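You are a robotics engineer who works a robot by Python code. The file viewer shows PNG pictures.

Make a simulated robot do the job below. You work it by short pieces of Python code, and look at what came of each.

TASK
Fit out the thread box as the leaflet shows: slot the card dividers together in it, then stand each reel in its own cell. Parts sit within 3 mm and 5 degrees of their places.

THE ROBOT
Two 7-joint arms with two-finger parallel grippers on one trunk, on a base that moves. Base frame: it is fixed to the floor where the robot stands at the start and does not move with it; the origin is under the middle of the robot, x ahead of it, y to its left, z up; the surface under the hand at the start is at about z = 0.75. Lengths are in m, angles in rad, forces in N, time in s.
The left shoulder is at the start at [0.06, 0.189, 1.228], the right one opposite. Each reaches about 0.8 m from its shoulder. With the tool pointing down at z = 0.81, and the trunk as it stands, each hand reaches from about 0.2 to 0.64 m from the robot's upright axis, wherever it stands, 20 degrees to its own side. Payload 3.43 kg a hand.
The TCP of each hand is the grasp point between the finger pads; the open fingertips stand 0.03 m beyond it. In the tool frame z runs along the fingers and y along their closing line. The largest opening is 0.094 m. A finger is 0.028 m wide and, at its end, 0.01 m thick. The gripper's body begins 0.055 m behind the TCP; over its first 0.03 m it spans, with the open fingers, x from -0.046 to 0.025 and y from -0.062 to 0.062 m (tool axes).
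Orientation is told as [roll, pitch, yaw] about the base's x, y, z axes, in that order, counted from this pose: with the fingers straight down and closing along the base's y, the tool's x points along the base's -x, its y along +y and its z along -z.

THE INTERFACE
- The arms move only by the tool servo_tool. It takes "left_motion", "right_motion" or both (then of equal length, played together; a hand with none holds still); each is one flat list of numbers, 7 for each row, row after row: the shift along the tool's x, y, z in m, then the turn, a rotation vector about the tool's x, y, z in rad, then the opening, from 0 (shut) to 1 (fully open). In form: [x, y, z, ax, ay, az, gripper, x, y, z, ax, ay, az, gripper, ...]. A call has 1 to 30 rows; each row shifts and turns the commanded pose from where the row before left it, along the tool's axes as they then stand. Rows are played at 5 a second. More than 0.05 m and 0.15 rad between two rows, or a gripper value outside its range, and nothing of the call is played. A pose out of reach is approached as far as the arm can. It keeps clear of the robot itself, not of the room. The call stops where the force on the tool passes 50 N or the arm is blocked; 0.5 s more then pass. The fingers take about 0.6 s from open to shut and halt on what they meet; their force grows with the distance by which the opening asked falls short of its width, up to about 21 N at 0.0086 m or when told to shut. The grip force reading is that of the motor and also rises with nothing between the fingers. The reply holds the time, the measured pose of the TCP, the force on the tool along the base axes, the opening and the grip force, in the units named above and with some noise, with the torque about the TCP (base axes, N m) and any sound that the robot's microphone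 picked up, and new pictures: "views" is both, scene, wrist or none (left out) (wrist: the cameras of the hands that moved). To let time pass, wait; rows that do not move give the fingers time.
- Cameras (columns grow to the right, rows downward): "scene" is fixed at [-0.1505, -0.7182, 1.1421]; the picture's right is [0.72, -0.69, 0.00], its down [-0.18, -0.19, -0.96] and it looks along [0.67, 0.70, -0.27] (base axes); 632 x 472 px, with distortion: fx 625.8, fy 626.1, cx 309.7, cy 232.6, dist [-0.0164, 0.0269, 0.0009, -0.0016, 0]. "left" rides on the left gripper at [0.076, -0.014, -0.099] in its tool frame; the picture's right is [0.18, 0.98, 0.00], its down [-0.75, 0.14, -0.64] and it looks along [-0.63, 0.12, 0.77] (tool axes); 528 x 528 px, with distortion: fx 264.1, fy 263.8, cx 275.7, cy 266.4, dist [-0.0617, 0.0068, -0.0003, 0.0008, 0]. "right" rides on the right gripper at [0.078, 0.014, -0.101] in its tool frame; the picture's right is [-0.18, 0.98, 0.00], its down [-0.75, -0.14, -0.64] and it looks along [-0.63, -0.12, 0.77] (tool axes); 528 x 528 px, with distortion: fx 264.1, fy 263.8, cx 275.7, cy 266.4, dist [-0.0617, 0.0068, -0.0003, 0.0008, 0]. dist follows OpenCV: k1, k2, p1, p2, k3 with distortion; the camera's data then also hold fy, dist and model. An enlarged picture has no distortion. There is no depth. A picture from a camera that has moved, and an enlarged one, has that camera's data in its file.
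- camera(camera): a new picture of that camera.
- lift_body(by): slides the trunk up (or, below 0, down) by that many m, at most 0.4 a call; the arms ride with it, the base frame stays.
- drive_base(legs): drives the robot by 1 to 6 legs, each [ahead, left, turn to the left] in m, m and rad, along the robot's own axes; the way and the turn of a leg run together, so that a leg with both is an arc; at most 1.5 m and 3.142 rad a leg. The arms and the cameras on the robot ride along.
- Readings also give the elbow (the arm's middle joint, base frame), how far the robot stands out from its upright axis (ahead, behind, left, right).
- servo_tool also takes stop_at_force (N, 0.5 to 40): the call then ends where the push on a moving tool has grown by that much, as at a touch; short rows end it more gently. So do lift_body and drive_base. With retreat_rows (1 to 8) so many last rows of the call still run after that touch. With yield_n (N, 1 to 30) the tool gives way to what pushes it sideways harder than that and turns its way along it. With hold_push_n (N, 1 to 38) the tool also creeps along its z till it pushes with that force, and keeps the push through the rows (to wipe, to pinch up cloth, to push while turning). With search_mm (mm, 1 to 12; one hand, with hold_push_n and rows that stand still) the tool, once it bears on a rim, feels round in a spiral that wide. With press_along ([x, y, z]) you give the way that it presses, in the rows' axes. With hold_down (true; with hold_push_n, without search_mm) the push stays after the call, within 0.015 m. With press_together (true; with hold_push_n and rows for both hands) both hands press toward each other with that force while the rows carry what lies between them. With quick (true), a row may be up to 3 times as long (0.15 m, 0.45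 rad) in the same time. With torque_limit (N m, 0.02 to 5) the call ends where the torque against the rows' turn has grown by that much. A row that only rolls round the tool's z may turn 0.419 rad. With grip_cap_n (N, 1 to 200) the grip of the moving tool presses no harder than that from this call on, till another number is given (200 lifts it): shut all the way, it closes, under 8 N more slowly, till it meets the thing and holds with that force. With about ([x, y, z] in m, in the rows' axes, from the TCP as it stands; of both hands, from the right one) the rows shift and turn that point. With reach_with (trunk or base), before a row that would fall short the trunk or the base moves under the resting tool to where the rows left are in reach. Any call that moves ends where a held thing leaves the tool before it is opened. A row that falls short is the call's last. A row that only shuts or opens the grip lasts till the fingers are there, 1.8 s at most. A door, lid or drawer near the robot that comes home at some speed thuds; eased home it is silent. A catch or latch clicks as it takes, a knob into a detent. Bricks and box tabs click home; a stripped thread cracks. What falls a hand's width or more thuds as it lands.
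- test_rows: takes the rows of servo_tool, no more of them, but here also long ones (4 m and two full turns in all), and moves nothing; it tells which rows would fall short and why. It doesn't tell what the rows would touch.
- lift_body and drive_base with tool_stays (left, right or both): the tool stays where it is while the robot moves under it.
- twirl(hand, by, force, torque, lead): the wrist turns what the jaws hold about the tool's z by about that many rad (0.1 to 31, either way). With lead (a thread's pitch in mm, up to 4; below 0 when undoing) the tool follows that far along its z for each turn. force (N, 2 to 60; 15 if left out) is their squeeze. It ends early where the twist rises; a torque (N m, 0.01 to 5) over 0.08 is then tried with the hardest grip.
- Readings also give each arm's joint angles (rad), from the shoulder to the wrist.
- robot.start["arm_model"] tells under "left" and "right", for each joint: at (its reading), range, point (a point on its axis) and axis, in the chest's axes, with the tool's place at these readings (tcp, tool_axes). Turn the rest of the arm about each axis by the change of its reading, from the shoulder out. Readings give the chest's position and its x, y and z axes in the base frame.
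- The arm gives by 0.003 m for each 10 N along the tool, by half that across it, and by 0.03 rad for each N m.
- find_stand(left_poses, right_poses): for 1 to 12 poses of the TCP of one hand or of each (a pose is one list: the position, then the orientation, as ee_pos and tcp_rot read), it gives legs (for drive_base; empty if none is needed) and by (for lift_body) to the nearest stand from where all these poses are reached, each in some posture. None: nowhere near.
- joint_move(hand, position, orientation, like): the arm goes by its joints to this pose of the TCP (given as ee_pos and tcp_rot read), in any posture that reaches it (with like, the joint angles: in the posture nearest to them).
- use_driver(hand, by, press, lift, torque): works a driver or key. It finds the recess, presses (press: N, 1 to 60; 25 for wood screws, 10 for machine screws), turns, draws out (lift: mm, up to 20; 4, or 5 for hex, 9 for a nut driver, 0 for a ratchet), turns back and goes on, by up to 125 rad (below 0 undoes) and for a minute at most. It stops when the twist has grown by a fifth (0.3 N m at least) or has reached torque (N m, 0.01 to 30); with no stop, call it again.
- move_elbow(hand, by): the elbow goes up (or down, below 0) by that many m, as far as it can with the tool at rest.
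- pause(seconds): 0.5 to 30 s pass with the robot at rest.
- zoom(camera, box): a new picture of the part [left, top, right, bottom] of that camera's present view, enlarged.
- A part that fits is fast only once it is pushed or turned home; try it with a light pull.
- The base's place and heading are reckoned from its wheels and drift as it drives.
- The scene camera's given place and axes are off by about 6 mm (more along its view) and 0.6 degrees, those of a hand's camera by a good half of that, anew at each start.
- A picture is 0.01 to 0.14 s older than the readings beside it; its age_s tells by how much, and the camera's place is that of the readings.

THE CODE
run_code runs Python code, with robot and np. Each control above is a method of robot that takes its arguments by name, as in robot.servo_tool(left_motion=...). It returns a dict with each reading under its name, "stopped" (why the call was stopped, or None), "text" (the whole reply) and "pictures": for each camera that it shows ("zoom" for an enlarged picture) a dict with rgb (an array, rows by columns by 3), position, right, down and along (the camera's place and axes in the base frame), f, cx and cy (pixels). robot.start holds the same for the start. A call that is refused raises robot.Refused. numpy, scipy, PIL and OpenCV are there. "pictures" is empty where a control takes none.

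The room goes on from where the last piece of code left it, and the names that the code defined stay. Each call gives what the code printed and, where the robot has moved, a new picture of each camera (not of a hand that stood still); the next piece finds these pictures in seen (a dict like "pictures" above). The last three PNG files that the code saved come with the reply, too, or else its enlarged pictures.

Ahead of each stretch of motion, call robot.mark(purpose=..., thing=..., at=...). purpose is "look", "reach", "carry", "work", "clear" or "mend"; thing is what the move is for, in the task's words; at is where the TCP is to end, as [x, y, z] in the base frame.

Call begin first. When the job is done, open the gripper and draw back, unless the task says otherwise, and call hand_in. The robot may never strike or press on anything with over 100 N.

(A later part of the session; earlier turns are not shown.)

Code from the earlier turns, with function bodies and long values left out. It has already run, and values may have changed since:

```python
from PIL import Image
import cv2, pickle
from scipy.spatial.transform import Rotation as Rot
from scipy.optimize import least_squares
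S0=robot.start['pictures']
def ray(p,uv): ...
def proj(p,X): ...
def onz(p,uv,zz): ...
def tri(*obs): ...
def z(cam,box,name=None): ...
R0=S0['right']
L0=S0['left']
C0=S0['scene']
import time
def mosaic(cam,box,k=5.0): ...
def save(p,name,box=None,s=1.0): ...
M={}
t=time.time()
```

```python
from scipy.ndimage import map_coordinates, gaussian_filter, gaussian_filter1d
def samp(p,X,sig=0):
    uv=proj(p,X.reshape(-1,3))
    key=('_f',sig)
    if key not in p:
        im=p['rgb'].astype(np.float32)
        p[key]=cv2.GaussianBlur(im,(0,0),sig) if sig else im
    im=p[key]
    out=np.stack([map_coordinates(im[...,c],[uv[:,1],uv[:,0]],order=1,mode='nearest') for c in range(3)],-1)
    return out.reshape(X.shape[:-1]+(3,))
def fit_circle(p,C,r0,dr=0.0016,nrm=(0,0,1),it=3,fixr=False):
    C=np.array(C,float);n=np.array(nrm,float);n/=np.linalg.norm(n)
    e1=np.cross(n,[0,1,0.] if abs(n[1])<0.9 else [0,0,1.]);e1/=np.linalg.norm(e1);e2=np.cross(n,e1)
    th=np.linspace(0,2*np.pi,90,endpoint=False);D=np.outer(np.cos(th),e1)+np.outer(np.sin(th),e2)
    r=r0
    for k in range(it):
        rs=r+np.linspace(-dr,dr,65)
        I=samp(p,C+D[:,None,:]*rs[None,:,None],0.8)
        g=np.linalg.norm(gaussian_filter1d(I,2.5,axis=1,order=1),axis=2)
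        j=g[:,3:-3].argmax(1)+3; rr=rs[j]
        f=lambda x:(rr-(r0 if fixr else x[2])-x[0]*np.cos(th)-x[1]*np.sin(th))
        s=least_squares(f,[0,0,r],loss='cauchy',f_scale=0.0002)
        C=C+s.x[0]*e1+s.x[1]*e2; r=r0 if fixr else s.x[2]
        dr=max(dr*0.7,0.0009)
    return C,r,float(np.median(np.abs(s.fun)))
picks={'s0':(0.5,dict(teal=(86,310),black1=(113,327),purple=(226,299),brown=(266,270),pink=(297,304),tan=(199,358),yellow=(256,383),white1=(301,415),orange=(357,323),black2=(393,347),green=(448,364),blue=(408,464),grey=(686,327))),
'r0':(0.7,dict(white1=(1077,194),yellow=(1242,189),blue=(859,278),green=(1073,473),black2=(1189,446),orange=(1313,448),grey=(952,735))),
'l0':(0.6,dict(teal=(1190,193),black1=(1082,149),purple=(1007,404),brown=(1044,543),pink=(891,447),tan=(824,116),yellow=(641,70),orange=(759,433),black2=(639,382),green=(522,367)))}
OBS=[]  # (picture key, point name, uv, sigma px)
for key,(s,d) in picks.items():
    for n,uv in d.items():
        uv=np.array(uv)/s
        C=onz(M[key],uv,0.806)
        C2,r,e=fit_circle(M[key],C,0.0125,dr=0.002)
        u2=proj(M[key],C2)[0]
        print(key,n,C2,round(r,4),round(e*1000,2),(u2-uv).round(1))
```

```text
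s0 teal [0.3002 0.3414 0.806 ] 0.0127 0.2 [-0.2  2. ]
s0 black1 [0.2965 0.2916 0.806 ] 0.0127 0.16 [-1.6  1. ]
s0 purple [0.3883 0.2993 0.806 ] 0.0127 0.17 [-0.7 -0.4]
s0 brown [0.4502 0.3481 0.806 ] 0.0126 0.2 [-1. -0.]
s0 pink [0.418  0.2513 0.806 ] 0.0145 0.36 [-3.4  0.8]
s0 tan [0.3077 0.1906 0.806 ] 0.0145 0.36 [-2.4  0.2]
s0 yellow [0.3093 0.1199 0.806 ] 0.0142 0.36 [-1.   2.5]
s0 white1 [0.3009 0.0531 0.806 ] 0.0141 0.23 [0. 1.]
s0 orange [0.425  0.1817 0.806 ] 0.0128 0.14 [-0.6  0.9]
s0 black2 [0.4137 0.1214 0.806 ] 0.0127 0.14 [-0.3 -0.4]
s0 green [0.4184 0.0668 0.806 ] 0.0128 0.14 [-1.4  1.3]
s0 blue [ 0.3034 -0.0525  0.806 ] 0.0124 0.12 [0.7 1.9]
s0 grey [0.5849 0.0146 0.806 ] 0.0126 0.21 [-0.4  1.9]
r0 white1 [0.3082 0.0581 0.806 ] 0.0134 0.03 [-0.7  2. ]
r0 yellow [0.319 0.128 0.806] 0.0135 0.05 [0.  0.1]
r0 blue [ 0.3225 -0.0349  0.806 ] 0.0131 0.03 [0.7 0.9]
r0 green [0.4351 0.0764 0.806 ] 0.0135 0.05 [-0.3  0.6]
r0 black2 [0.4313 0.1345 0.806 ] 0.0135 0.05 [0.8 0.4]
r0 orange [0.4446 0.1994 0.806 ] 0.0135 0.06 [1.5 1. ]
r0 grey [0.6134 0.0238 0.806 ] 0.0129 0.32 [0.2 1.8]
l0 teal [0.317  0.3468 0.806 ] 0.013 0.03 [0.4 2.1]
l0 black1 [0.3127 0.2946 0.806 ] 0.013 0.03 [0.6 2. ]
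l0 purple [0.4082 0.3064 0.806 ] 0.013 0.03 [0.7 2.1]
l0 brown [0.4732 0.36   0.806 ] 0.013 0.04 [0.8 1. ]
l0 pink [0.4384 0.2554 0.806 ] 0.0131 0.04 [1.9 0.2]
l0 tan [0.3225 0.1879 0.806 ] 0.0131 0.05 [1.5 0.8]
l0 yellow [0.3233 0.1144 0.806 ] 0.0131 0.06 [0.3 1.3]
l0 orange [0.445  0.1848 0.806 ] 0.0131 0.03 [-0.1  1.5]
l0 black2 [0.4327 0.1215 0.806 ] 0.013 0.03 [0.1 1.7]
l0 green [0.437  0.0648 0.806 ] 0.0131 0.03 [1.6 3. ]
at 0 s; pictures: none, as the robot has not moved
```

```python
OBS=[]
for key,(s,d) in picks.items():
    for n,uv in d.items():
        uv=np.array(uv)/s
        C=onz(M[key],uv,0.806)
        C2,r,e=fit_circle(M[key],C,0.0128,dr=0.0013)
        OBS.append((key,'reel_'+n,proj(M[key],C2)[0],0.7 if e<0.00025 else 2.0))
def add(key,s,d,sig=2.0):
    for n,uv in d.items(): OBS.append((key,n,np.array(uv,float)/s,sig))
add('s0',0.5,dict(lf_TL=(778,22),lf_TR=(1443,78),lf_BR=(1305,657),boxFL=(493,524),boxFR=(958,706),boxBL=(700,437),boxBR=(1132,571),matFR=(352,553),matFL=(20,403),
   g1R=(497,360),g2R=(523,351),g3R=(550,342),g4R=(576,333),g2L=(384,313),g3L=(411,305),g4L=(437,297),L1R=(653,340),L1L=(419,278),L2L=(444,272),lf4=(896,287),lf4L=(725,252),red_c=(181,339)),3.0)
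add('r0',0.7,dict(boxFR=(204,464),boxBL=(766,613),boxFL=(704,312),matFR=(882,186),lf_BL=(875,623),g1R=(1115,568),g1L=(1408,502),g2L=(1391,545),g3L=(1375,584),g4L=(1361,620),lf4=(698,847)),3.0)
add('l0',0.6,dict(lf_TL=(235,1008),lf_BL=(420,511),boxBL=(236,437),matFL=(1212,59),g1R=(621,517),g2R=(623,559),g3R=(625,597),g4R=(626,633),g1L=(874,540),g2L=(865,579),g3L=(857,615),g4L=(849,649),L1R=(550,661),L1L=(914,686),L2R=(555,691),L2L=(904,714),lf4=(79,673),lf4L=(335,689),red_c=(1114,421),wl_c=(325,199)),3.0)
def corr(p,x):
    """camera corrected by x=[t(3) in camera axes, rotvec(3) in camera axes]"""
    R=np.stack([p['right'],p['down'],p['along']],1)
    u,_,vt=np.linalg.svd(R);R=u@vt
    R2=R@Rot.from_rotvec(x[3:6]).as_matrix()
    q=dict(p);q['position']=p['position']+R@x[:3];q['right'],q['down'],q['along']=R2.T
    return q
def BA0():
    names=sorted({o[1] for o in OBS if sum(q[1]==o[1] for q in OBS)>=2})
    P0=np.array([tri(*[(M[o[0]],o[2]) for o in OBS if o[1]==n])[0] for n in names])
    cams=['scene','left','right']
    onmat=[i for i,n in enumerate(names) if n.startswith('reel_') and n!='reel_blue']
    boxi=[i for i,n in enumerate(names) if n.startswith('box')]
    gi=[i for i,n in enumerate(names) if n[0] in 'gL']
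    def f(x,rep=False):
        cs={c:x[6*i:6*i+6] for i,c in enumerate(cams)}
        P=x[18:].reshape(-1,3);res=[]
        Q={k:corr(M[k],cs[M[k]['cam']]) for k in ('s0','r0','l0')}
        for k,n,uv,sg in OBS:
            if n in names:
                e=(proj(Q[k],P[names.index(n)])[0]-uv);res+=list(e/sg)
                if rep and np.abs(e).max()>2*sg:print(k,n,e)
        res+=list(cs['scene']/[.004,.004,.008,.007,.007,.007])+list(cs['left']/[.0025,.0025,.004,.004,.004,.004])+list(cs['right']/[.0025,.0025,.004,.004,.004,.004])
        for idx in (onmat,boxi,gi): res+=list((P[idx,2]-P[idx,2].mean())/0.0003)
        return np.array(res)
    s=least_squares(f,np.r_[np.zeros(18),P0.ravel()],loss='soft_l1',x_scale=0.001)
    f(s.x,True)
    return {c:s.x[6*i:6*i+6] for i,c in enumerate(cams)},dict(zip(names,s.x[18:].reshape(-1,3)))
CAL,P=BA0()
print(CAL)
for n in P: print(n,P[n])
```

```text
s0 reel_white1 [-3.2161  0.0656]
{'scene': array([ 0.0016,  0.0003,  0.0013,  0.0152,  0.0049, -0.001 ]), 'left': array([ 0.0007, -0.0004, -0.0097, -0.0017, -0.0002,  0.0078]), 'right': array([ 0.    ,  0.0002,  0.0039,  0.002 ,  0.0002, -0.0028])}
L1L [0.5936 0.3296 0.7943]
L1R [0.6173 0.0703 0.7943]
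L2L [0.6203 0.3309 0.7943]
boxBL [ 0.496  -0.0952  0.7969]
boxFL [ 0.3256 -0.1083  0.7968]
boxFR [ 0.3504 -0.3873  0.7969]
g1L [0.4913 0.2679 0.7943]
g1R [0.5048 0.114  0.7942]
g2L [0.5176 0.2698 0.7942]
g2R [0.5315 0.1166 0.7943]
g3L [0.5441 0.2717 0.7942]
g3R [0.5585 0.119  0.7943]
g4L [0.5708 0.2739 0.7942]
g4R [0.5859 0.1212 0.7943]
lf4 [ 0.6046 -0.1572  0.8839]
lf4L [ 0.592  -0.0245  0.8834]
lf_BL [ 0.5396 -0.0198  0.7585]
lf_TL [ 0.6558 -0.0106  1.0308]
matFL [0.263  0.3585 0.7585]
matFR [ 0.2958 -0.0161  0.7582]
red_c [0.4071 0.3913 0.7677]
reel_black1 [0.3078 0.294  0.8198]
reel_black2 [0.4246 0.1231 0.8197]
reel_blue [ 0.3227 -0.0371  0.81  ]
reel_brown [0.4662 0.3574 0.8199]
reel_green [0.4283 0.0676 0.8197]
reel_grey [0.5988 0.0176 0.8199]
reel_orange [0.4372 0.1852 0.8198]
reel_pink [0.4311 0.2546 0.8199]
reel_purple [0.4018 0.305  0.8198]
reel_tan [0.3169 0.189  0.8199]
reel_teal [0.3124 0.3454 0.8199]
reel_white1 [0.3073 0.0499 0.8199]
reel_yellow [0.3173 0.1169 0.8201]
at 0 s; pictures: none, as the robot has not moved
```

```python
R0T=np.diag([-1.,1,-1])
def RT(rpy): return Rot.from_euler('xyz',rpy).as_matrix()@R0T
def rpy_of(R): return Rot.from_matrix(R@R0T.T).as_euler('xyz')
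AM=robot.start['arm_model']
def fk(hand,q,full=False):
    m=AM[hand];R=np.eye(3);t=np.zeros(3);pts=[]
    for i in range(7):
        a=np.array(m['axis'][i]);a=a/np.linalg.norm(a);p=np.array(m['point'][i])
        pts.append(R@p+t)
        Ri=Rot.from_rotvec(a*(q[i]-m['at'][i])).as_matrix()
        t=R@(p-Ri@p)+t;R=R@Ri
    T=np.array(m['tool_axes']).T
    if full: return R@np.array(m['tcp'])+t,R@T,np.array(pts)
    return R@np.array(m['tcp'])+t,R@T
def ik(hand,pos,R,base=(0,0,0),cz=1.2264,q0=None):
    Rb=Rot.from_euler('z',base[2]).as_matrix()
    pc=Rb.T@(np.array(pos)-[base[0],base[1],cz]);Rc=Rb.T@R
    m=AM[hand];lo,hi=np.array(m['range']).T
    q0=np.array(m['at']) if q0 is None else np.array(q0)
    def f(q):
        p,RR=fk(hand,q);return np.r_[(p-pc)*10,Rot.from_matrix(RR.T@Rc).as_rotvec(),0.003*(q-q0)]
    s=least_squares(f,np.clip(q0,lo+1e-3,hi-1e-3),bounds=(lo,hi))
    return s.x,np.linalg.norm(s.fun[:3])/10,np.linalg.norm(s.fun[3:6])
h=0.09
T={'L2':([0.632,0.2,0.805],[0,0,h-np.pi/2]),'cellBR':([0.485,-0.343,0.83],[0,0,-0.8]),'cellFR':([0.378,-0.352,0.83],[0,0,-0.8]),'cellFL':([0.357,-0.138,0.83],[0,0,0]),
'brown':([0.466,0.357,0.83],[0,0,0]),'teal':([0.312,0.345,0.83],[0,0,0]),'white1':([0.307,0.05,0.83],[0,0,0]),'blue':([0.323,-0.037,0.82],[0,0,0]),'grey':([0.6,0.03,0.83],[0,0,-1.5])}
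print(robot.find_stand(left_poses=[list(a)+list(b) for a,b in T.values()])['text'])
for base in [(0.08,-0.13,h),(0.10,-0.12,h),(0.10,-0.15,0)]:
    print(base)
    for n,(p,o) in T.items():
        q,e,er=ik('left',p,RT(o),base); 
        sh=np.array(base[:2])+Rot.from_euler('z',base[2]).as_matrix()[:2,:2]@[0.06,0.189]
        print('  ',n,q.round(2),round(e,4),round(er,3),round(np.linalg.norm(sh-p[:2]),3))
```

```text
legs: [[0.0, 0.0, -1.047]]
by: 0.0
(0.08, -0.13, 0.09)
   L2 [ 0.17  1.6   0.03  0.75 -0.    0.77 -1.74] 0.0 0.0 0.527
   cellBR [-0.93  1.61 -0.02  0.69  0.    0.87  0.04] 0.0 0.0 0.545
   cellFR [-1.11  1.3   0.21  1.07  0.    0.57  0.22] 0.0 0.0 0.488
   cellFL [-0.8   0.89  0.59  1.7  -0.02 -0.04  0.73] 0.0 0.0 0.309
   brown [ 0.62  1.18  0.3   1.22 -0.    0.43 -0.7 ] 0.0 0.0 0.452
   teal [ 0.89  0.93  0.55  1.6  -0.02  0.06 -0.96] 0.0 0.0 0.339
   white1 [-0.16  0.69  0.98  1.86 -0.   -0.39  0.07] 0.0 0.0 0.185
   blue [-0.55  0.78  0.87  1.78 -0.   -0.28  0.46] 0.0 0.0 0.224
   grey [-0.16  1.27  0.23  1.11  0.    0.53 -1.43] 0.0 0.0 0.478
(0.1, -0.12, 0.09)
   L2 [ 0.16  1.47  0.12  0.9  -0.    0.65 -1.73] 0.0 0.0 0.505
   cellBR [-0.97  1.56  0.01  0.74  0.    0.83  0.08] 0.0 0.0 0.539
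   cellFR [-1.15  1.3   0.21  1.08  0.    0.56  0.26] 0.0 0.0 0.486
   cellFL [-0.87  0.86  0.63  1.7  -0.02 -0.05  0.79] 0.0 0.0 0.301
   brown [ 0.63  1.12  0.36  1.3  -0.    0.36 -0.72] 0.0 0.0 0.43
   teal [ 0.92  0.9   0.58  1.66 -0.52  0.   -0.49] 0.0 0.0 0.32
   white1 [-0.23  0.68  1.04  1.87 -0.   -0.44  0.14] 0.0 0.0 0.166
   blue [-0.64  0.76  0.9   1.8  -0.   -0.32  0.55] 0.0 0.0 0.211
   grey [-0.18  1.21  0.28  1.19  0.    0.46 -1.41] 0.0 0.0 0.459
(0.1, -0.15, 0)
   L2 [ 0.33  1.44  0.14  0.94 -0.    0.62 -1.81] 0.0 0.0 0.499
   cellBR [-0.86  1.36  0.16  1.    0.    0.63  0.06] 0.0 0.0 0.502
   cellFR [-1.06  1.17  0.32  1.24  0.    0.42  0.26] 0.0 0.0 0.448
   cellFL [-0.73  0.79  0.75  1.75 -0.01 -0.15  0.73] 0.0 0.0 0.265
   brown [ 0.8   1.15  0.33  1.26 -0.    0.4  -0.8 ] 0.0 0.0 0.441
   teal [ 1.11  0.93  0.54  1.6  -0.02  0.07 -1.09] 0.0 0.0 0.342
   white1 [ 0.08  0.66  1.09  1.88  0.   -0.5  -0.08] 0.0 0.0 0.147
   blue [-0.43  0.73  0.99  1.83 -0.   -0.41  0.43] 0.0 0.0 0.18
   grey [-0.02  1.15  0.33  1.27  0.    0.39 -1.48] 0.0 0.0 0.44
at 0 s; pictures: scene
```

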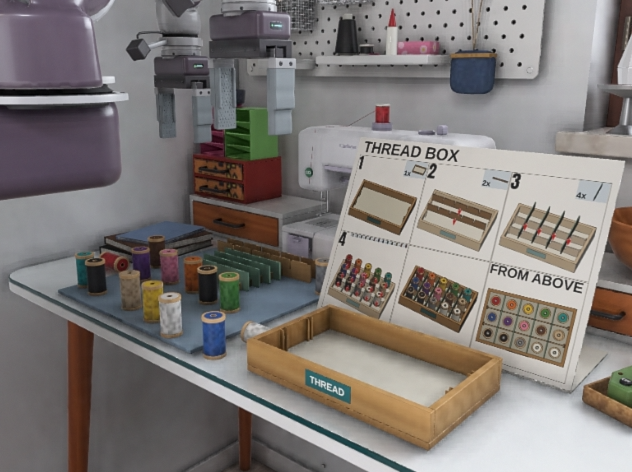

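```python
def show(r):
    print('stopped',r['stopped'],'t',r.get('clock'))
    for k in ('left_ee_pos','left_tcp_rot','left_contact_force','left_wrist_torque','left_finger_gap','left_gripper_force','left_joint angles'):
        if k in r: print('  ',k,r[k])
robot.mark(purpose='reach',thing='long card divider',at=[0.428,0.178,1.06])
r=robot.drive_base(legs=[[0.006,-0.07,-0.7]],tool_stays='left')
print(r['text']); LAST=r
```

```text
clock: 6.4
left_ee_pos: [0.4289, 0.1773, 1.0591]
left_tcp_rot: [-0.006, 0.0, -0.006]
left_contact_force: [0.0, 0.2, -0.6]
left_wrist_torque: [-0.02, -0.01, 0.01]
left_finger_gap: 0.0939
left_gripper_force: 0.1
left_joint angles: [1.168, 0.209, 0.433, 2.023, 0.01, 0.476, -0.475]
left_elbow: [0.2912, 0.1075, 1.4883]
right_ee_pos: [0.1476, -0.3732, 1.1007]
right_tcp_rot: [-0.002, 0.001, -0.708]
right_contact_force: [0.5, -0.7, 0.3]
right_wrist_torque: [0.0, 0.01, 0.0]
right_finger_gap: 0.0939
right_gripper_force: 0.1
right_joint angles: [-0.23, 0.112, 0.246, 2.251, 0.0, 0.532, 0.23]
right_elbow: [0.0021, -0.292, 1.5194]
trunk travel left (down, up): [-0.8, 0.19]
robot x, y, heading: [-0.0119, -0.0665, -0.712]
stands out: [0.375, 0.263, 0.532, 0.267]
chest position: [-0.0167, -0.0645, 1.2271]
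chest axes: [[0.7595, -0.6505, -0.0006], [0.6505, 0.7595, -0.0009], [0.001, 0.0003, 1.0]]
at 6 s; pictures: scene, right
```

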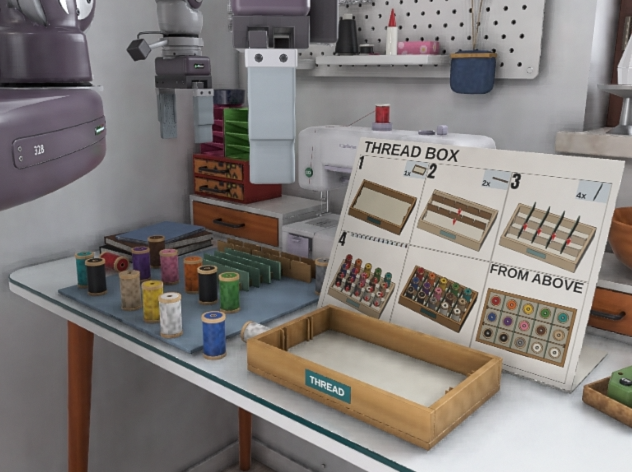

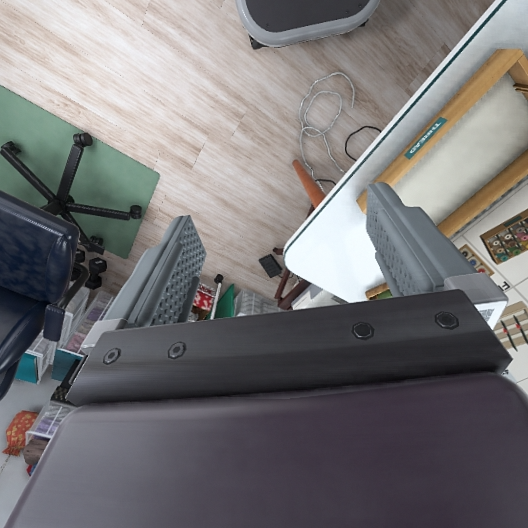

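```python
M['l1']=mosaic('left',[0,0,500,330],4)
M['r1']=mosaic('right',[340,30,528,330],4)
M['s1h']=mosaic('scene',[110,0,330,190],5)
print({k:M['l1'][k] for k in ('position','right','along')})
for n,uv in picks['l0'][1].items():
    a=fit_circle(M['l0'],onz(M['l0'],np.array(uv)/0.6,0.815),0.0127)[0]
    b=fit_circle(M['l1'],a,0.0127,dr=0.004,it=6)
    print(n,(b[0]-a)*1000,round(b[1],4),round(b[2]*1000,2))
for n,(p,o) in T.items():
    q,e,er=ik('left',p,RT(o),(-0.0167,-0.0645,-0.708),q0=LAST['left_joint angles']); print(n,q.round(2),round(e,4))
save(M['l1'],'a.png',s=0.5);save(M['r1'],'b.png',s=0.6)
```

```text
{'position': array([0.353 , 0.1632, 1.1592]), 'right': array([-0.178 ,  0.984 , -0.0053]), 'along': array([ 0.6319,  0.1101, -0.7671])}
teal [0.5025 0.7593 0.    ] 0.0127 0.03
black1 [0.3486 0.6179 0.    ] 0.0127 0.03
purple [0.6068 0.3769 0.    ] 0.0127 0.03
brown [0.9315 0.3692 0.    ] 0.0127 0.04
pink [0.8479 2.0058 0.    ] 0.0145 0.26
tan [ 0.2644 -0.0339  0.    ] 0.0163 0.06
yellow [ 2.5164 -0.4227  0.    ] 0.0139 0.34
orange [2.0762 0.8197 0.    ] 0.0145 0.23
black2 [ 0.046  -0.0862  0.    ] 0.0127 0.03
green [-0.1324 -0.1695  0.    ] 0.0128 0.03
L2 [ 1.03  1.48  0.11  0.91 -0.    0.65 -1.8 ] 0.0
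cellBR [-0.15  1.39  0.13  0.96  0.    0.66  0.05] 0.0
cellFR [-0.34  1.19  0.3   1.22  0.    0.44  0.24] 0.0
cellFL [-0.01  0.8   0.74  1.73 -0.   -0.13  0.71] 0.0
brown [ 1.49  1.16  0.32  1.25 -0.    0.41 -0.78] 0.0
teal [ 1.79  0.93  0.55  1.58 -0.02  0.08 -1.07] 0.0
white1 [ 0.77  0.66  1.08  1.87  0.   -0.47 -0.06] 0.0
blue [ 0.28  0.73  0.98  1.82  0.   -0.38  0.42] 0.0
grey [ 0.68  1.17  0.31  1.24 -0.    0.42 -1.47] 0.0
at 6 s; pictures: a.png, b.png
```

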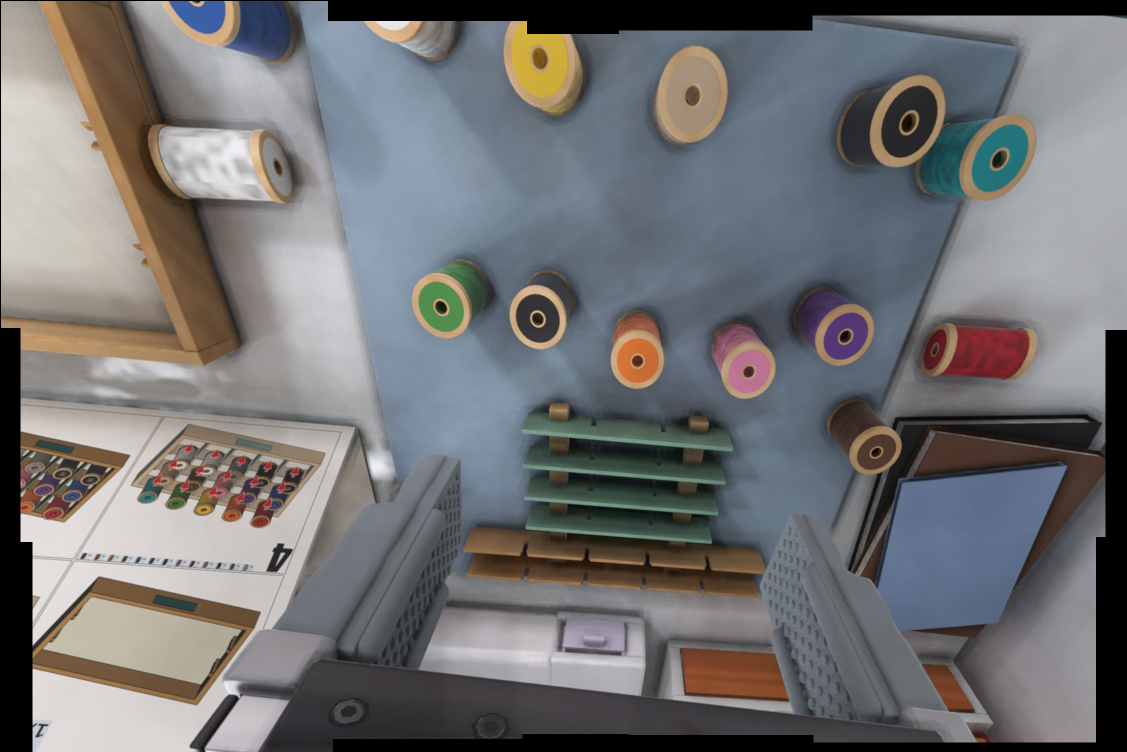

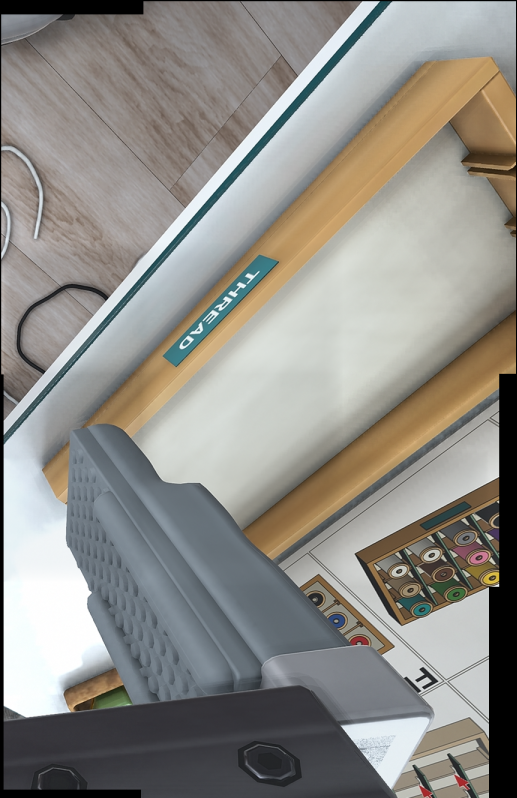

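```python
Q={k:corr(M[k],CAL[M[k]['cam']]) for k in M}
print('machine base bottom front',[onz(Q['l0'],np.array(uv)/0.6,0.753) for uv in [(560,731),(660,735),(765,738)]])
print('drawer chest',[onz(Q['l0'],np.array(uv)/0.6,0.753) for uv in [(797,768),(920,775)]])
print('knob',tri((Q['l0'],np.array((708,768))/0.6),(Q['s0'],np.array((613,278))/0.5)))
for x in (0.70,0.73,0.76):
    o,d=ray(Q['s0'],np.array((622,100))/0.5); print('head edge at x',x,o+d*(x-o[0])/d[0])
print('books',[onz(Q['l0'],np.array(uv)/0.6,0.77) for uv in [(1068,502),(1310,505),(1015,685)]],onz(Q['l0'],np.array((1075,575))/0.6,0.80))
pm=mosaic('left',[100,260,400,400],3);save(pm,'a.png')
a=z('scene',[280,100,420,260],'b.png')
```

```text
machine base bottom front [array([0.7192, 0.0664, 0.753 ]), array([0.7087, 0.1508, 0.753 ]), array([0.6962, 0.2402, 0.753 ])]
drawer chest [array([0.7262, 0.2753, 0.753 ]), array([0.7151, 0.3873, 0.753 ])]
knob (array([0.6905, 0.1927, 0.8043]), [0.000597991139813033, 0.000597991139813165])
head edge at x 0.7 [0.7    0.1923 0.9499]
head edge at x 0.73 [0.73   0.2245 0.9431]
head edge at x 0.76 [0.76   0.2567 0.9364]
books [array([0.4553, 0.387 , 0.77  ]), array([0.4299, 0.5386, 0.77  ]), array([0.5945, 0.4169, 0.77  ])] [0.489  0.3972 0.8   ]
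at 6 s; pictures: a.png, b.png
```

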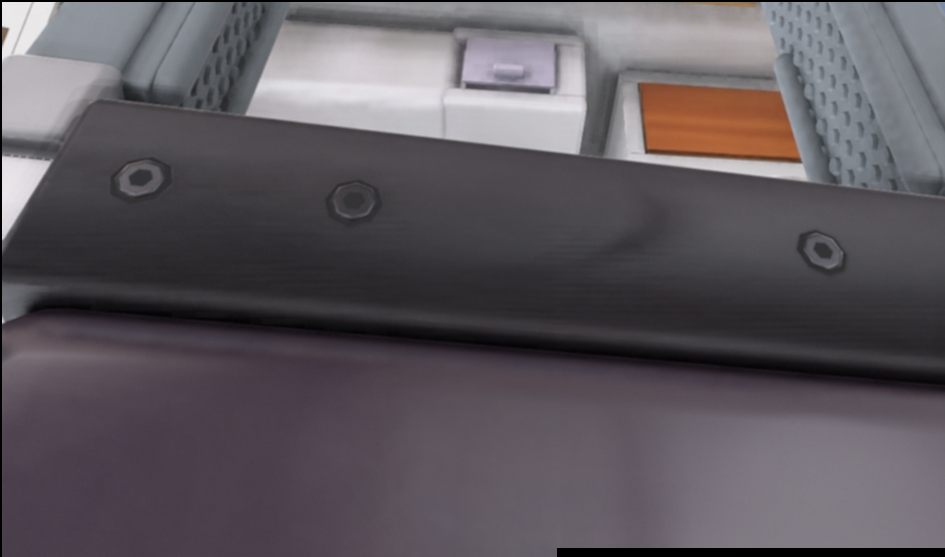

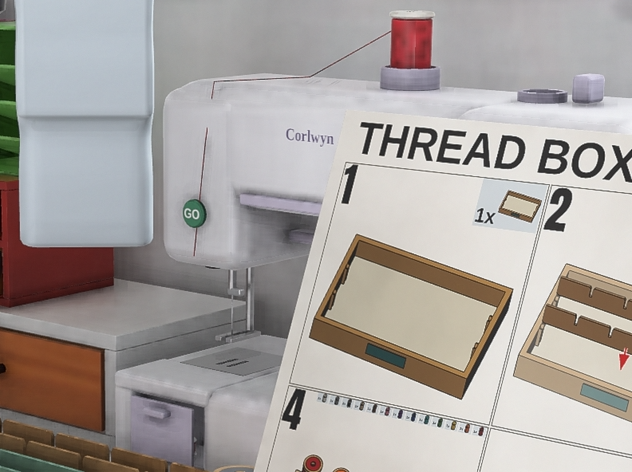

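```python
def meas(r): return np.array(r['left_ee_pos']),RT(r['left_tcp_rot'])
CMD={}
CMD['p'],CMD['R']=meas(LAST);CMD['g']=1.0
def plan(wps,v=0.04,w=0.13,blend=0.03,start=None,ease=True):
    """wps: list of (pos,R,grip); returns list of poses, one for each row"""
    p0,R0_,g0=start or (CMD['p'],CMD['R'],CMD['g'])
    Ps=[np.array(p0,float)];Rs=[R0_];Gs=[g0]
    for p,R,g in wps:
        Ps.append(np.array(p,float));Rs.append(Rs[-1] if R is None else R);Gs.append(Gs[-1] if g is None else g)
    n=len(Ps)-1
    def lin(i,t):
        rv=Rot.from_matrix(Rs[i].T@Rs[i+1]).as_rotvec()
        return Ps[i]+(Ps[i+1]-Ps[i])*t,Rs[i]@Rot.from_rotvec(rv*t).as_matrix(),Gs[i]+(Gs[i+1]-Gs[i])*t
    L=[max(np.linalg.norm(Ps[i+1]-Ps[i]),1e-6) for i in range(n)]
    dense=[]
    for i in range(n):
        a=min(0.45,blend/L[i]) if i>0 else 0; b=min(0.45,blend/L[i]) if i<n-1 else 0
        for t in np.linspace(a,1-b,40): dense.append(lin(i,t))
        if i<n-1:
            a2=min(0.45,blend/L[i+1])
            for s in np.linspace(0,1,20)[1:-1]:
                A=lin(i,1-b+b*s);B=lin(i+1,a2*s)
                rv=Rot.from_matrix(A[1].T@B[1]).as_rotvec()
                dense.append((A[0]*(1-s)+B[0]*s,A[1]@Rot.from_rotvec(rv*s).as_matrix(),A[2]*(1-s)+B[2]*s))
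    c=[0]
    for A,B in zip(dense[:-1],dense[1:]):
        c.append(c[-1]+max(np.linalg.norm(B[0]-A[0])/v,np.linalg.norm(Rot.from_matrix(A[1].T@B[1]).as_rotvec())/w,abs(B[2]-A[2])/0.35,1e-9))
    c=np.array(c)
    if ease and c[-1]>1.0:
        N=int(np.ceil(c[-1]+1.0)); wts=np.ones(N);wts[0]=wts[-1]=0.5
    else:
        N=max(1,int(np.ceil(c[-1]-1e-6)));wts=np.ones(N)
    ts=np.cumsum(wts)/wts.sum()*c[-1]
    out=[]
    for t in ts:
        j=min(max(np.searchsorted(c,t),1),len(c)-1);s=np.clip((t-c[j-1])/(c[j]-c[j-1]),0,1);A,B=dense[j-1],dense[j]
        rv=Rot.from_matrix(A[1].T@B[1]).as_rotvec()
        out.append((A[0]*(1-s)+B[0]*s,A[1]@Rot.from_rotvec(rv*s).as_matrix(),A[2]*(1-s)+B[2]*s))
    return out
def rows_of(poses,start=None):
    p,R=(CMD['p'],CMD['R']) if start is None else start[:2]
    rows=[]
    for p2,R2,g in poses:
        rows+=list(R.T@(p2-p))+list(Rot.from_matrix(R.T@R2).as_rotvec())+[float(np.clip(g,0,1))]
        p,R=p2,R2
    return [float(x) for x in rows]
LOG=[]
def play(poses,quiet=False,**kw):
    global LAST
    for i in range(0,len(poses),30):
        ch=poses[i:i+30]
        r=robot.servo_tool(left_motion=rows_of(ch),**kw);LAST=r
        pm,Rm=meas(r)
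        LOG.append((ch[-1],r['text']))
        ep=(pm-ch[-1][0])*1000;er=Rot.from_matrix(Rm@ch[-1][1].T).as_rotvec()*1000
        if r['stopped']:
            CMD['p'],CMD['R'],CMD['g']=pm,Rm,ch[-1][2]
        else: CMD['p'],CMD['R'],CMD['g']=ch[-1]
        if not quiet or r['stopped']:
            print('t',r['clock'],'rows',len(ch),'stop',r['stopped'],'pos',pm,'err mm',ep.round(1),'mrad',er.round(0),'F',r['left_contact_force'],'T',r['left_wrist_torque'],'gap',r['left_finger_gap'],r['left_gripper_force'])
            ex=[l for l in r['text'].split('\n') if not l.startswith(('clock','left_','right_','trunk','robot x','stands','chest'))]
            if ex: print('   ',ex)
        if r['stopped']: break
    return r
def go(wps,v=0.04,w=0.13,blend=0.03,**kw): return play(plan(wps,v,w,blend),**kw)
def Y(yaw): return RT([0,0,yaw])
ps=plan([([0.54,0.195,0.98],Y(-0.8),0.55)])
print(len(ps),robot.test_rows(left_motion=rows_of(ps))['text'])
robot.mark(purpose='reach',thing='long card divider',at=[0.605,0.2,0.805])
r=play(ps)
M['l2']=mosaic('left',[0,0,528,330],4)
save(M['l2'],'a.png',s=0.6)
```

```text
8 every row is in reach
t 9.2 rows 8 stop None pos [0.5414 0.1935 0.9808] err mm [ 1.4 -1.5  0.8] mrad [ 3. -1. -3.] F [0.5, 0.3, -0.3] T [-0.02, 0.02, 0.01] gap 0.0521 0.0
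    ["left joints allow a turn about the tool's z of: [1.745, -4.189]"]
at 9 s; pictures: scene, left, a.png
```

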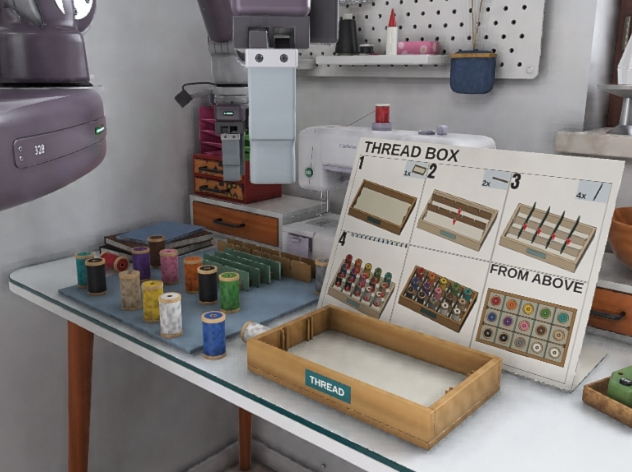

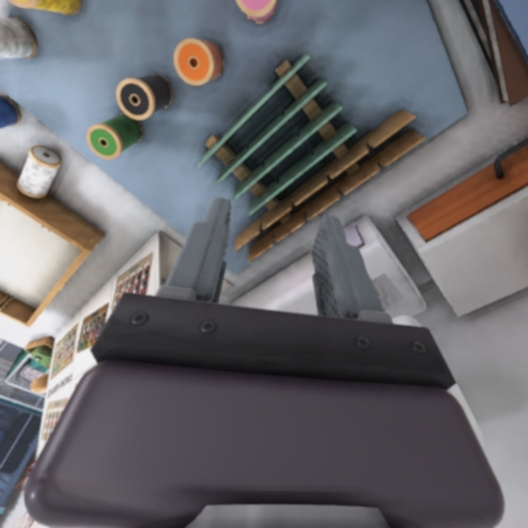

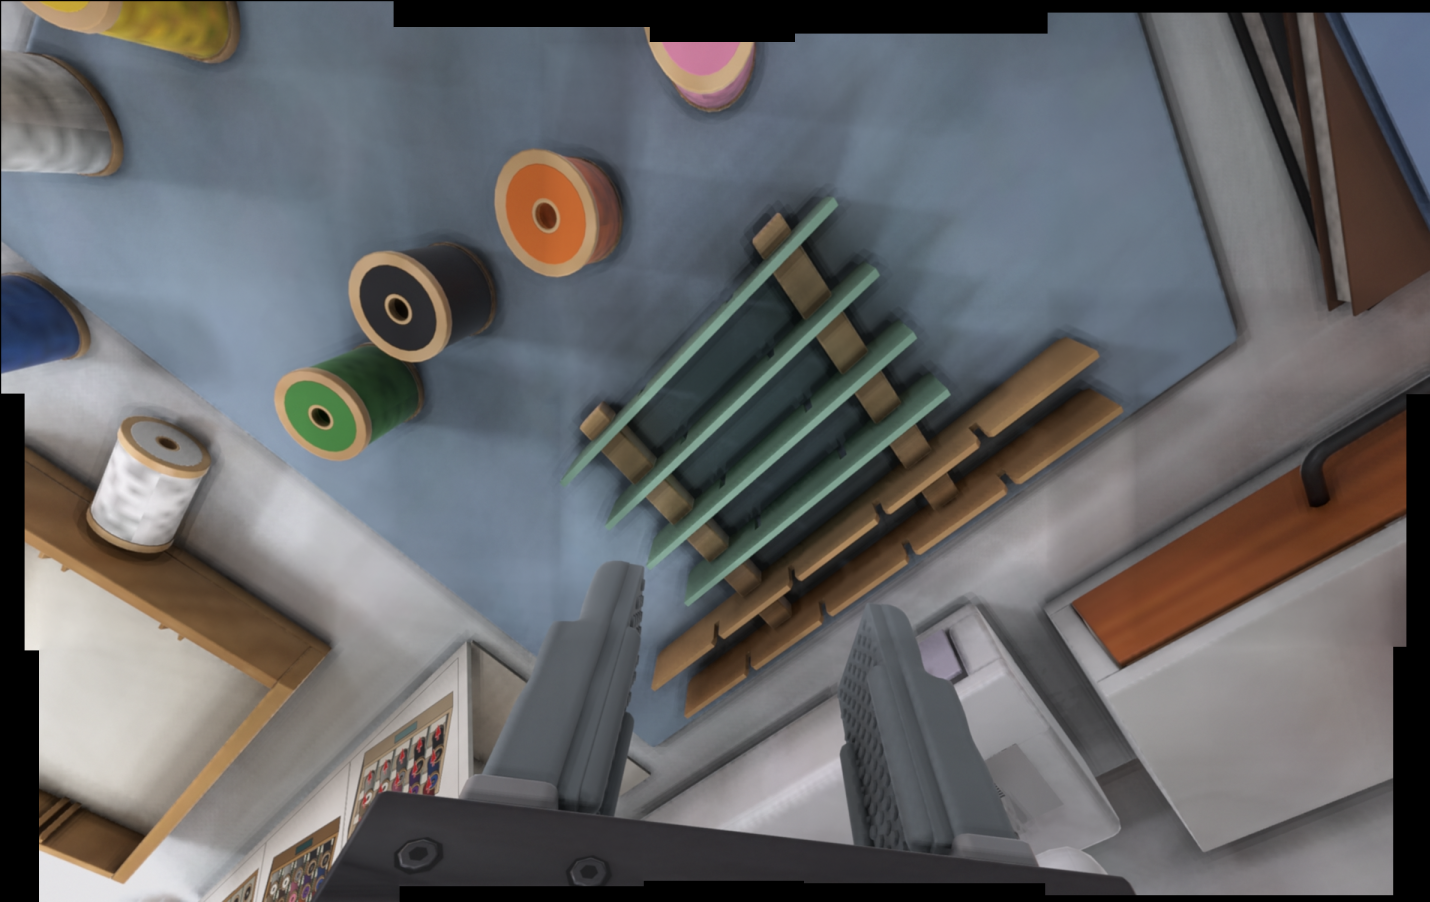

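```python
r=go([([0.604,0.2,0.875],Y(-1.48),0.19)])
M['l3']=mosaic('left',[0,0,528,330],4)
M['s3']=mosaic('scene',[200,100,340,300],5)
save(M['l3'],'a.png',s=0.6);save(M['s3'],'b.png',s=0.9)
```

```text
t 11.2 rows 7 stop None pos [0.6036 0.1992 0.8765] err mm [-0.4 -0.8  1.5] mrad [-1.  2. -4.] F [-0.8, 0.6, -0.1] T [0.01, -0.03, 0.01] gap 0.0176 0.0
    ["left joints allow a turn about the tool's z of: [1.047, -4.712]"]
at 11 s; pictures: scene, left, a.png, b.png
```

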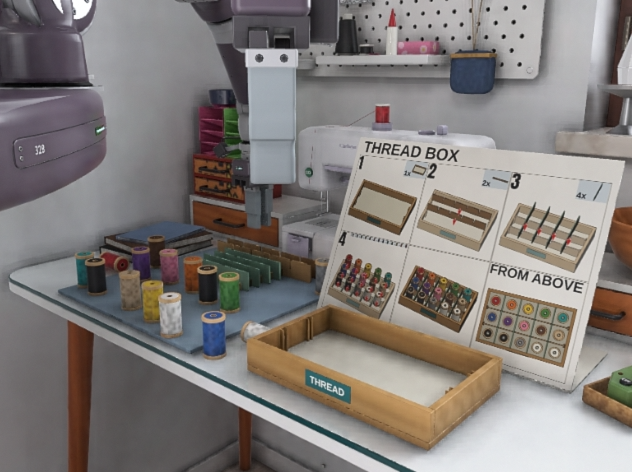

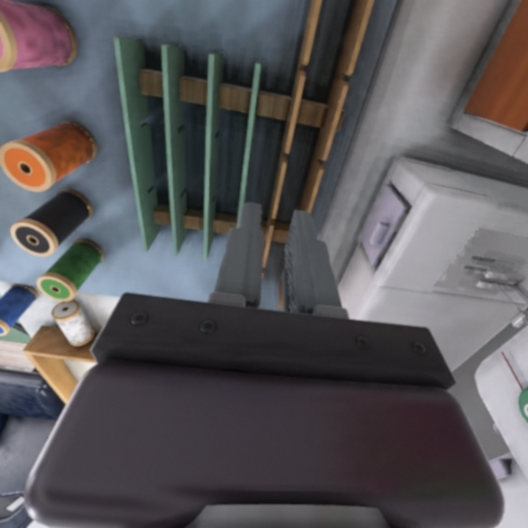

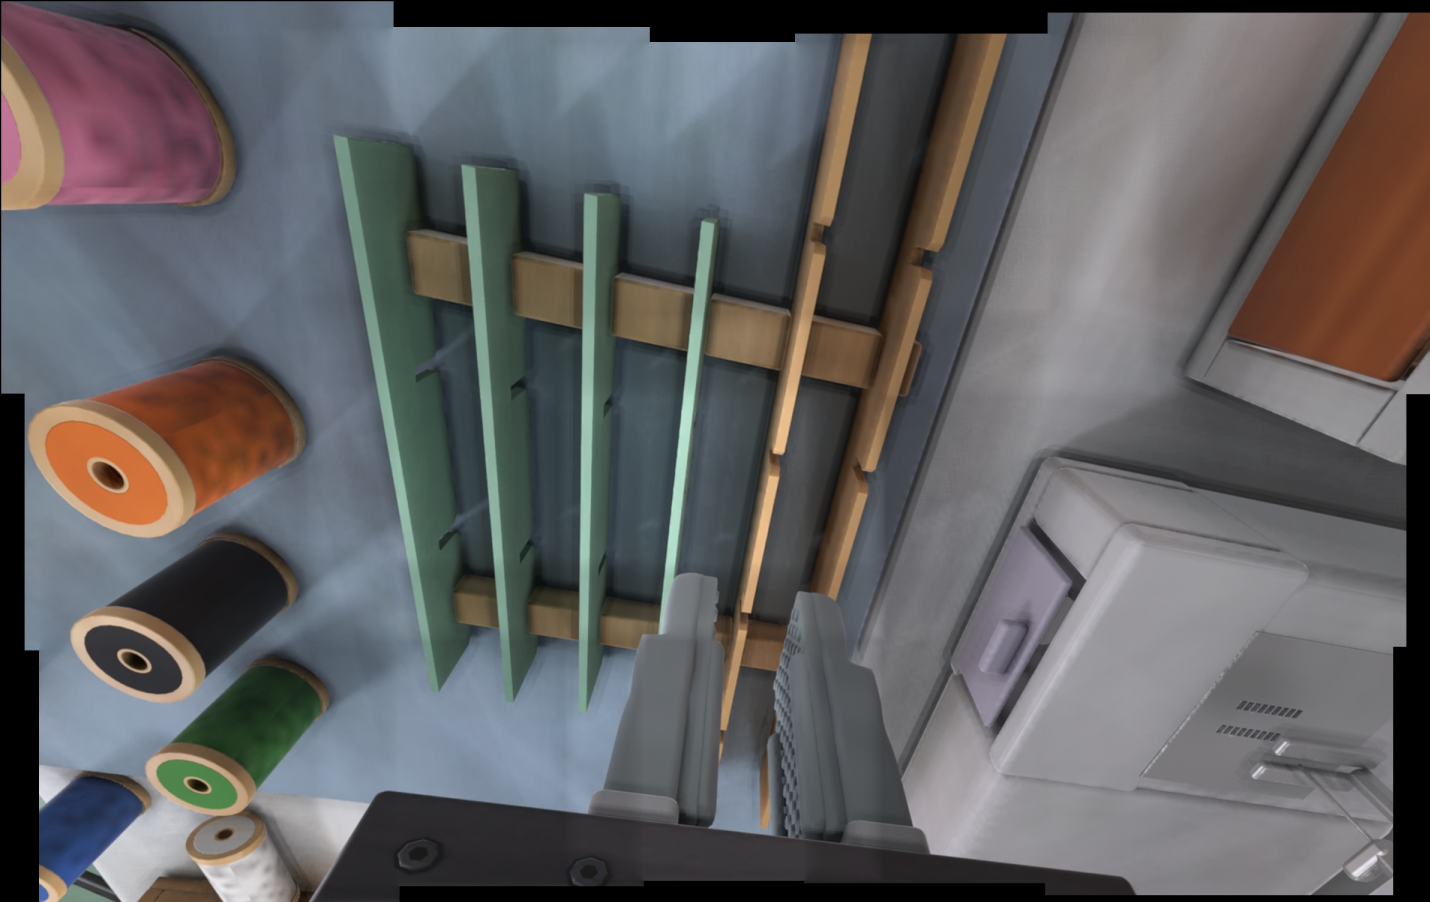

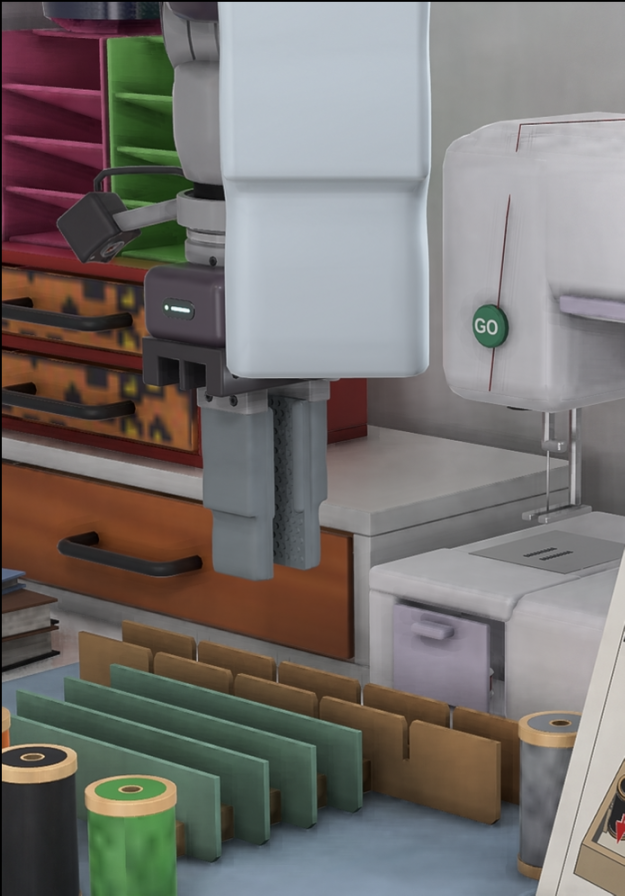

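```python
def camR(p):
    R=np.stack([p['right'],p['down'],p['along']],1);u,_,vt=np.linalg.svd(R);return u@vt
rd={'l0':([0.4279,0.1777,1.0596],[-0.002,0.001,0.001]),'l1':([0.4289,0.1773,1.0591],[-0.006,0,-0.006])}
import re,ast
def parse(t):
    d={}
    for l in t.split('\n'):
        if ': ' in l:
            k,v=l.split(': ',1)
            try:d[k]=ast.literal_eval(v)
            except Exception:pass
    return d
for k,i in (('l2',0),('l3',1)):
    d=parse(LOG[i][1]);rd[k]=(d['left_ee_pos'],d['left_tcp_rot'])
    print(d['chest position'],d['chest axes'],d['left_joint angles'])
for k,(p,o) in rd.items():
    R=RT(o);print(k,R.T@(M[k]['position']-p),Rot.from_matrix(R.T@camR(M[k])).as_rotvec())
```

```text
[-0.0162, -0.0643, 1.2271] [[0.7596, -0.6504, -0.0008], [0.6504, 0.7596, -0.0013], [0.0015, 0.0005, 1.0]] [1.082, 0.658, 0.386, 1.569, -0.003, 0.527, -1.175]
[-0.016, -0.0649, 1.2271] [[0.7596, -0.6504, -0.0009], [0.6504, 0.7596, -0.0014], [0.0016, 0.0005, 1.0]] [1.047, 1.098, 0.309, 1.164, -0.002, 0.571, -1.82]
l0 [ 0.0756 -0.0133 -0.0991] [-0.5802 -0.4821  1.3256]
l1 [ 0.0758 -0.0152 -0.1   ] [-0.5808 -0.4815  1.3256]
l2 [ 0.0758 -0.0143 -0.1001] [-0.5794 -0.4835  1.3254]
l3 [ 0.0753 -0.0147 -0.0997] [-0.5805 -0.4803  1.3225]
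at 11 s; pictures: none, as the robot has not moved
```

```python
def addreel(key,s,d,zt=0.818):
    for n,uv in d.items():
        uv=np.array(uv)/s
        C2,r,e=fit_circle(M[key],onz(M[key],uv,zt),0.0127,dr=0.0012)
        print(key,n,round(r,4),round(e*1000,2),(proj(M[key],C2)[0]-uv).round(1))
        OBS.append((key,'reel_'+n,proj(M[key],C2)[0],0.7 if e<0.00015 else 2.0))
addreel('l1',0.5,dict(teal=(999,159),black1=(908,123),purple=(845,336),brown=(876,452),pink=(749,371),tan=(693,95),yellow=(540,58),orange=(637,361),black2=(538,318),green=(441,306)))
addreel('l2',0.6,dict(orange=(546,214),black2=(398,308),green=(321,417)))
addreel('l3',0.6,dict(orange=(107,475),black2=(133,660),green=(197,785)))
add('l2',0.6,dict(g1R=(565,484),g2R=(609,527),g3R=(650,566),g4R=(688,603),g1L=(835,203),g2L=(877,272),g3L=(914,334),g4L=(947,391),L1L=(1096,353),L2L=(1121,409),L1R=(654,688),L2R=(686,715),wl_c=(167,443),boxBL=(297,690),boxBR=(122,883),lf_BL=(470,640)),2.5)
add('l3',0.6,dict(g1L=(342,136),g2L=(469,165),g3L=(591,193),g4L=(709,220),g1R=(435,690),g2R=(509,701),g3R=(582,712),wl_c=(226,833)),2.5)
PRE={'r0','l0'}
def drift(p,d):
    Rz=Rot.from_euler('z',d[2]).as_matrix();q=dict(p)
    q['position']=Rz@p['position']+[d[0],d[1],0]
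    for a in ('right','down','along'):q[a]=Rz@p[a]
    return q
def BA1(keys):
    ob=[o for o in OBS if o[0] in keys]
    names=sorted({o[1] for o in ob if len({q[0] for q in ob if q[1]==o[1]})>=2})
    ob=[o for o in ob if o[1] in names]
    P0=np.array([P[n] if n in P else tri(*[(M[o[0]],o[2]) for o in ob if o[1]==n])[0] for n in names])
    cams=['scene','left','right']
    onmat=[i for i,n in enumerate(names) if n.startswith('reel_') and n!='reel_blue']
    boxi=[i for i,n in enumerate(names) if n.startswith('box')]
    gi=[i for i,n in enumerate(names) if n[0] in 'gL']
    G={k:([names.index(o[1]) for o in ob if o[0]==k],np.array([o[2] for o in ob if o[0]==k]),np.array([o[3] for o in ob if o[0]==k])) for k in keys}
    def f(x,rep=False):
        cs={c:x[6*i:6*i+6] for i,c in enumerate(cams)}
        PP=x[21:].reshape(-1,3);res=[]
        for k in keys:
            q=corr(M[k],cs[M[k]['cam']])
            if k in PRE:q=drift(q,x[18:21])
            i,uv,sg=G[k];e=proj(q,PP[i])-uv;res+=list((e/sg[:,None]).ravel())
            if rep:
                print(k,'rms',np.sqrt((e**2).mean()).round(2),[(names[a],b.round(1)) for a,b,c in zip(i,e,sg) if np.abs(b).max()>2*c])
        res+=list(cs['scene']/[.005,.005,.01,.01,.01,.01])+list(cs['left']/[.003,.003,.006,.005,.005,.005])+list(cs['right']/[.003,.003,.006,.005,.005,.005])+list(x[18:21]/[.002,.002,.005])
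        for idx in (onmat,boxi,gi): res+=list((PP[idx,2]-PP[idx,2].mean())/0.0002)
        return np.array(res)
    s=least_squares(f,np.r_[CAL['scene'],CAL['left'],CAL['right'],np.zeros(3),P0.ravel()],loss='soft_l1',x_scale=0.001)
    f(s.x,True)
    sd=np.sqrt(np.diag(np.linalg.inv(s.jac.T@s.jac)))[:21];print('sd',sd)
    return {c:s.x[6*i:6*i+6] for i,c in enumerate(cams)},dict(zip(names,s.x[21:].reshape(-1,3))),s.x[18:21]
CAL,P,DR=BA1(['s0','r0','l0','l1','l2','l3'])
print(CAL,DR)
for n in P: print(n,P[n])
```

```text
l1 teal 0.0126 0.03 [1.  0.1]
l1 black1 0.0126 0.03 [ 1.7 -0.9]
l1 purple 0.0126 0.03 [0.8 1.1]
l1 brown 0.0126 0.05 [0.4 0.5]
l1 pink 0.0127 0.05 [-0.5  1.6]
l1 tan 0.0127 0.03 [0.1 1.1]
l1 yellow 0.0127 0.06 [-0.3  0.6]
l1 orange 0.0127 0.03 [1.  0.1]
l1 black2 0.0126 0.03 [-0.7  1.6]
l1 green 0.0127 0.03 [0.2 2.5]
l2 orange 0.0126 0.03 [-0.2  2.6]
l2 black2 0.0126 0.03 [0.3 2. ]
l2 green 0.0126 0.03 [-0.7  0.1]
l3 orange 0.0125 0.03 [1.2 0.2]
l3 black2 0.0124 0.03 [2.  1.4]
l3 green 0.0124 0.05 [ 0.5 -0. ]
s0 rms 1.39 [('reel_white1', array([-3.3, -0. ]))]
r0 rms 1.3 []
l0 rms 1.2 []
l1 rms 0.39 []
l2 rms 1.61 []
l3 rms 1.02 []
sd [0.0027 0.003  0.0024 0.0013 0.0025 0.0012 0.0006 0.002  0.0025 0.0018 0.0024 0.0019 0.0013 0.0021 0.0027 0.0032 0.0025 0.0027 0.0002 0.0003 0.0006]
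{'scene': array([ 0.0028,  0.0008,  0.0019,  0.0163,  0.0056, -0.0021]), 'left': array([-0.0007, -0.0009, -0.0098, -0.0055, -0.0001,  0.0041]), 'right': array([-0.0011,  0.0015,  0.0047, -0.0005,  0.0008, -0.005 ])} [-0.0004  0.0014 -0.0028]
L1L [0.5943 0.3259 0.7958]
L1R [0.6179 0.0689 0.7957]
L2L [0.6216 0.3283 0.7957]
L2R [0.6437 0.0717 0.7957]
boxBL [ 0.4978 -0.0964  0.7976]
boxBR [ 0.5199 -0.3737  0.7977]
boxFL [ 0.3269 -0.1098  0.7976]
boxFR [ 0.3515 -0.3885  0.7977]
g1L [0.4924 0.2645 0.7958]
g1R [0.5056 0.1127 0.7957]
g2L [0.5187 0.2669 0.7957]
g2R [0.5322 0.1151 0.7957]
g3L [0.5452 0.2693 0.7957]
g3R [0.5588 0.1173 0.7958]
g4L [0.572  0.2717 0.7957]
g4R [0.5864 0.1199 0.7957]
lf4 [ 0.6056 -0.1587  0.8851]
lf4L [ 0.5931 -0.026   0.8844]
lf_BL [ 0.5431 -0.0216  0.7558]
lf_TL [ 0.6567 -0.0122  1.0319]
matFL [0.2649 0.3562 0.7589]
matFR [ 0.2973 -0.0176  0.7587]
red_c [0.4085 0.3889 0.7684]
reel_black1 [0.3093 0.292  0.8204]
reel_black2 [0.426  0.1215 0.8203]
reel_blue [ 0.3241 -0.0385  0.8105]
reel_brown [0.4676 0.3557 0.8205]
reel_green [0.4297 0.066  0.8203]
reel_grey [0.6007 0.0167 0.8205]
reel_orange [0.4386 0.1834 0.8204]
reel_pink [0.4325 0.2528 0.8204]
reel_purple [0.4032 0.3031 0.8204]
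reel_tan [0.3184 0.1872 0.8204]
reel_teal [0.3139 0.3432 0.8204]
reel_white1 [0.3087 0.0484 0.8204]
reel_yellow [0.3187 0.1152 0.8205]
wl_c [ 0.385  -0.0392  0.7672]
at 11 s; pictures: none, as the robot has not moved
```

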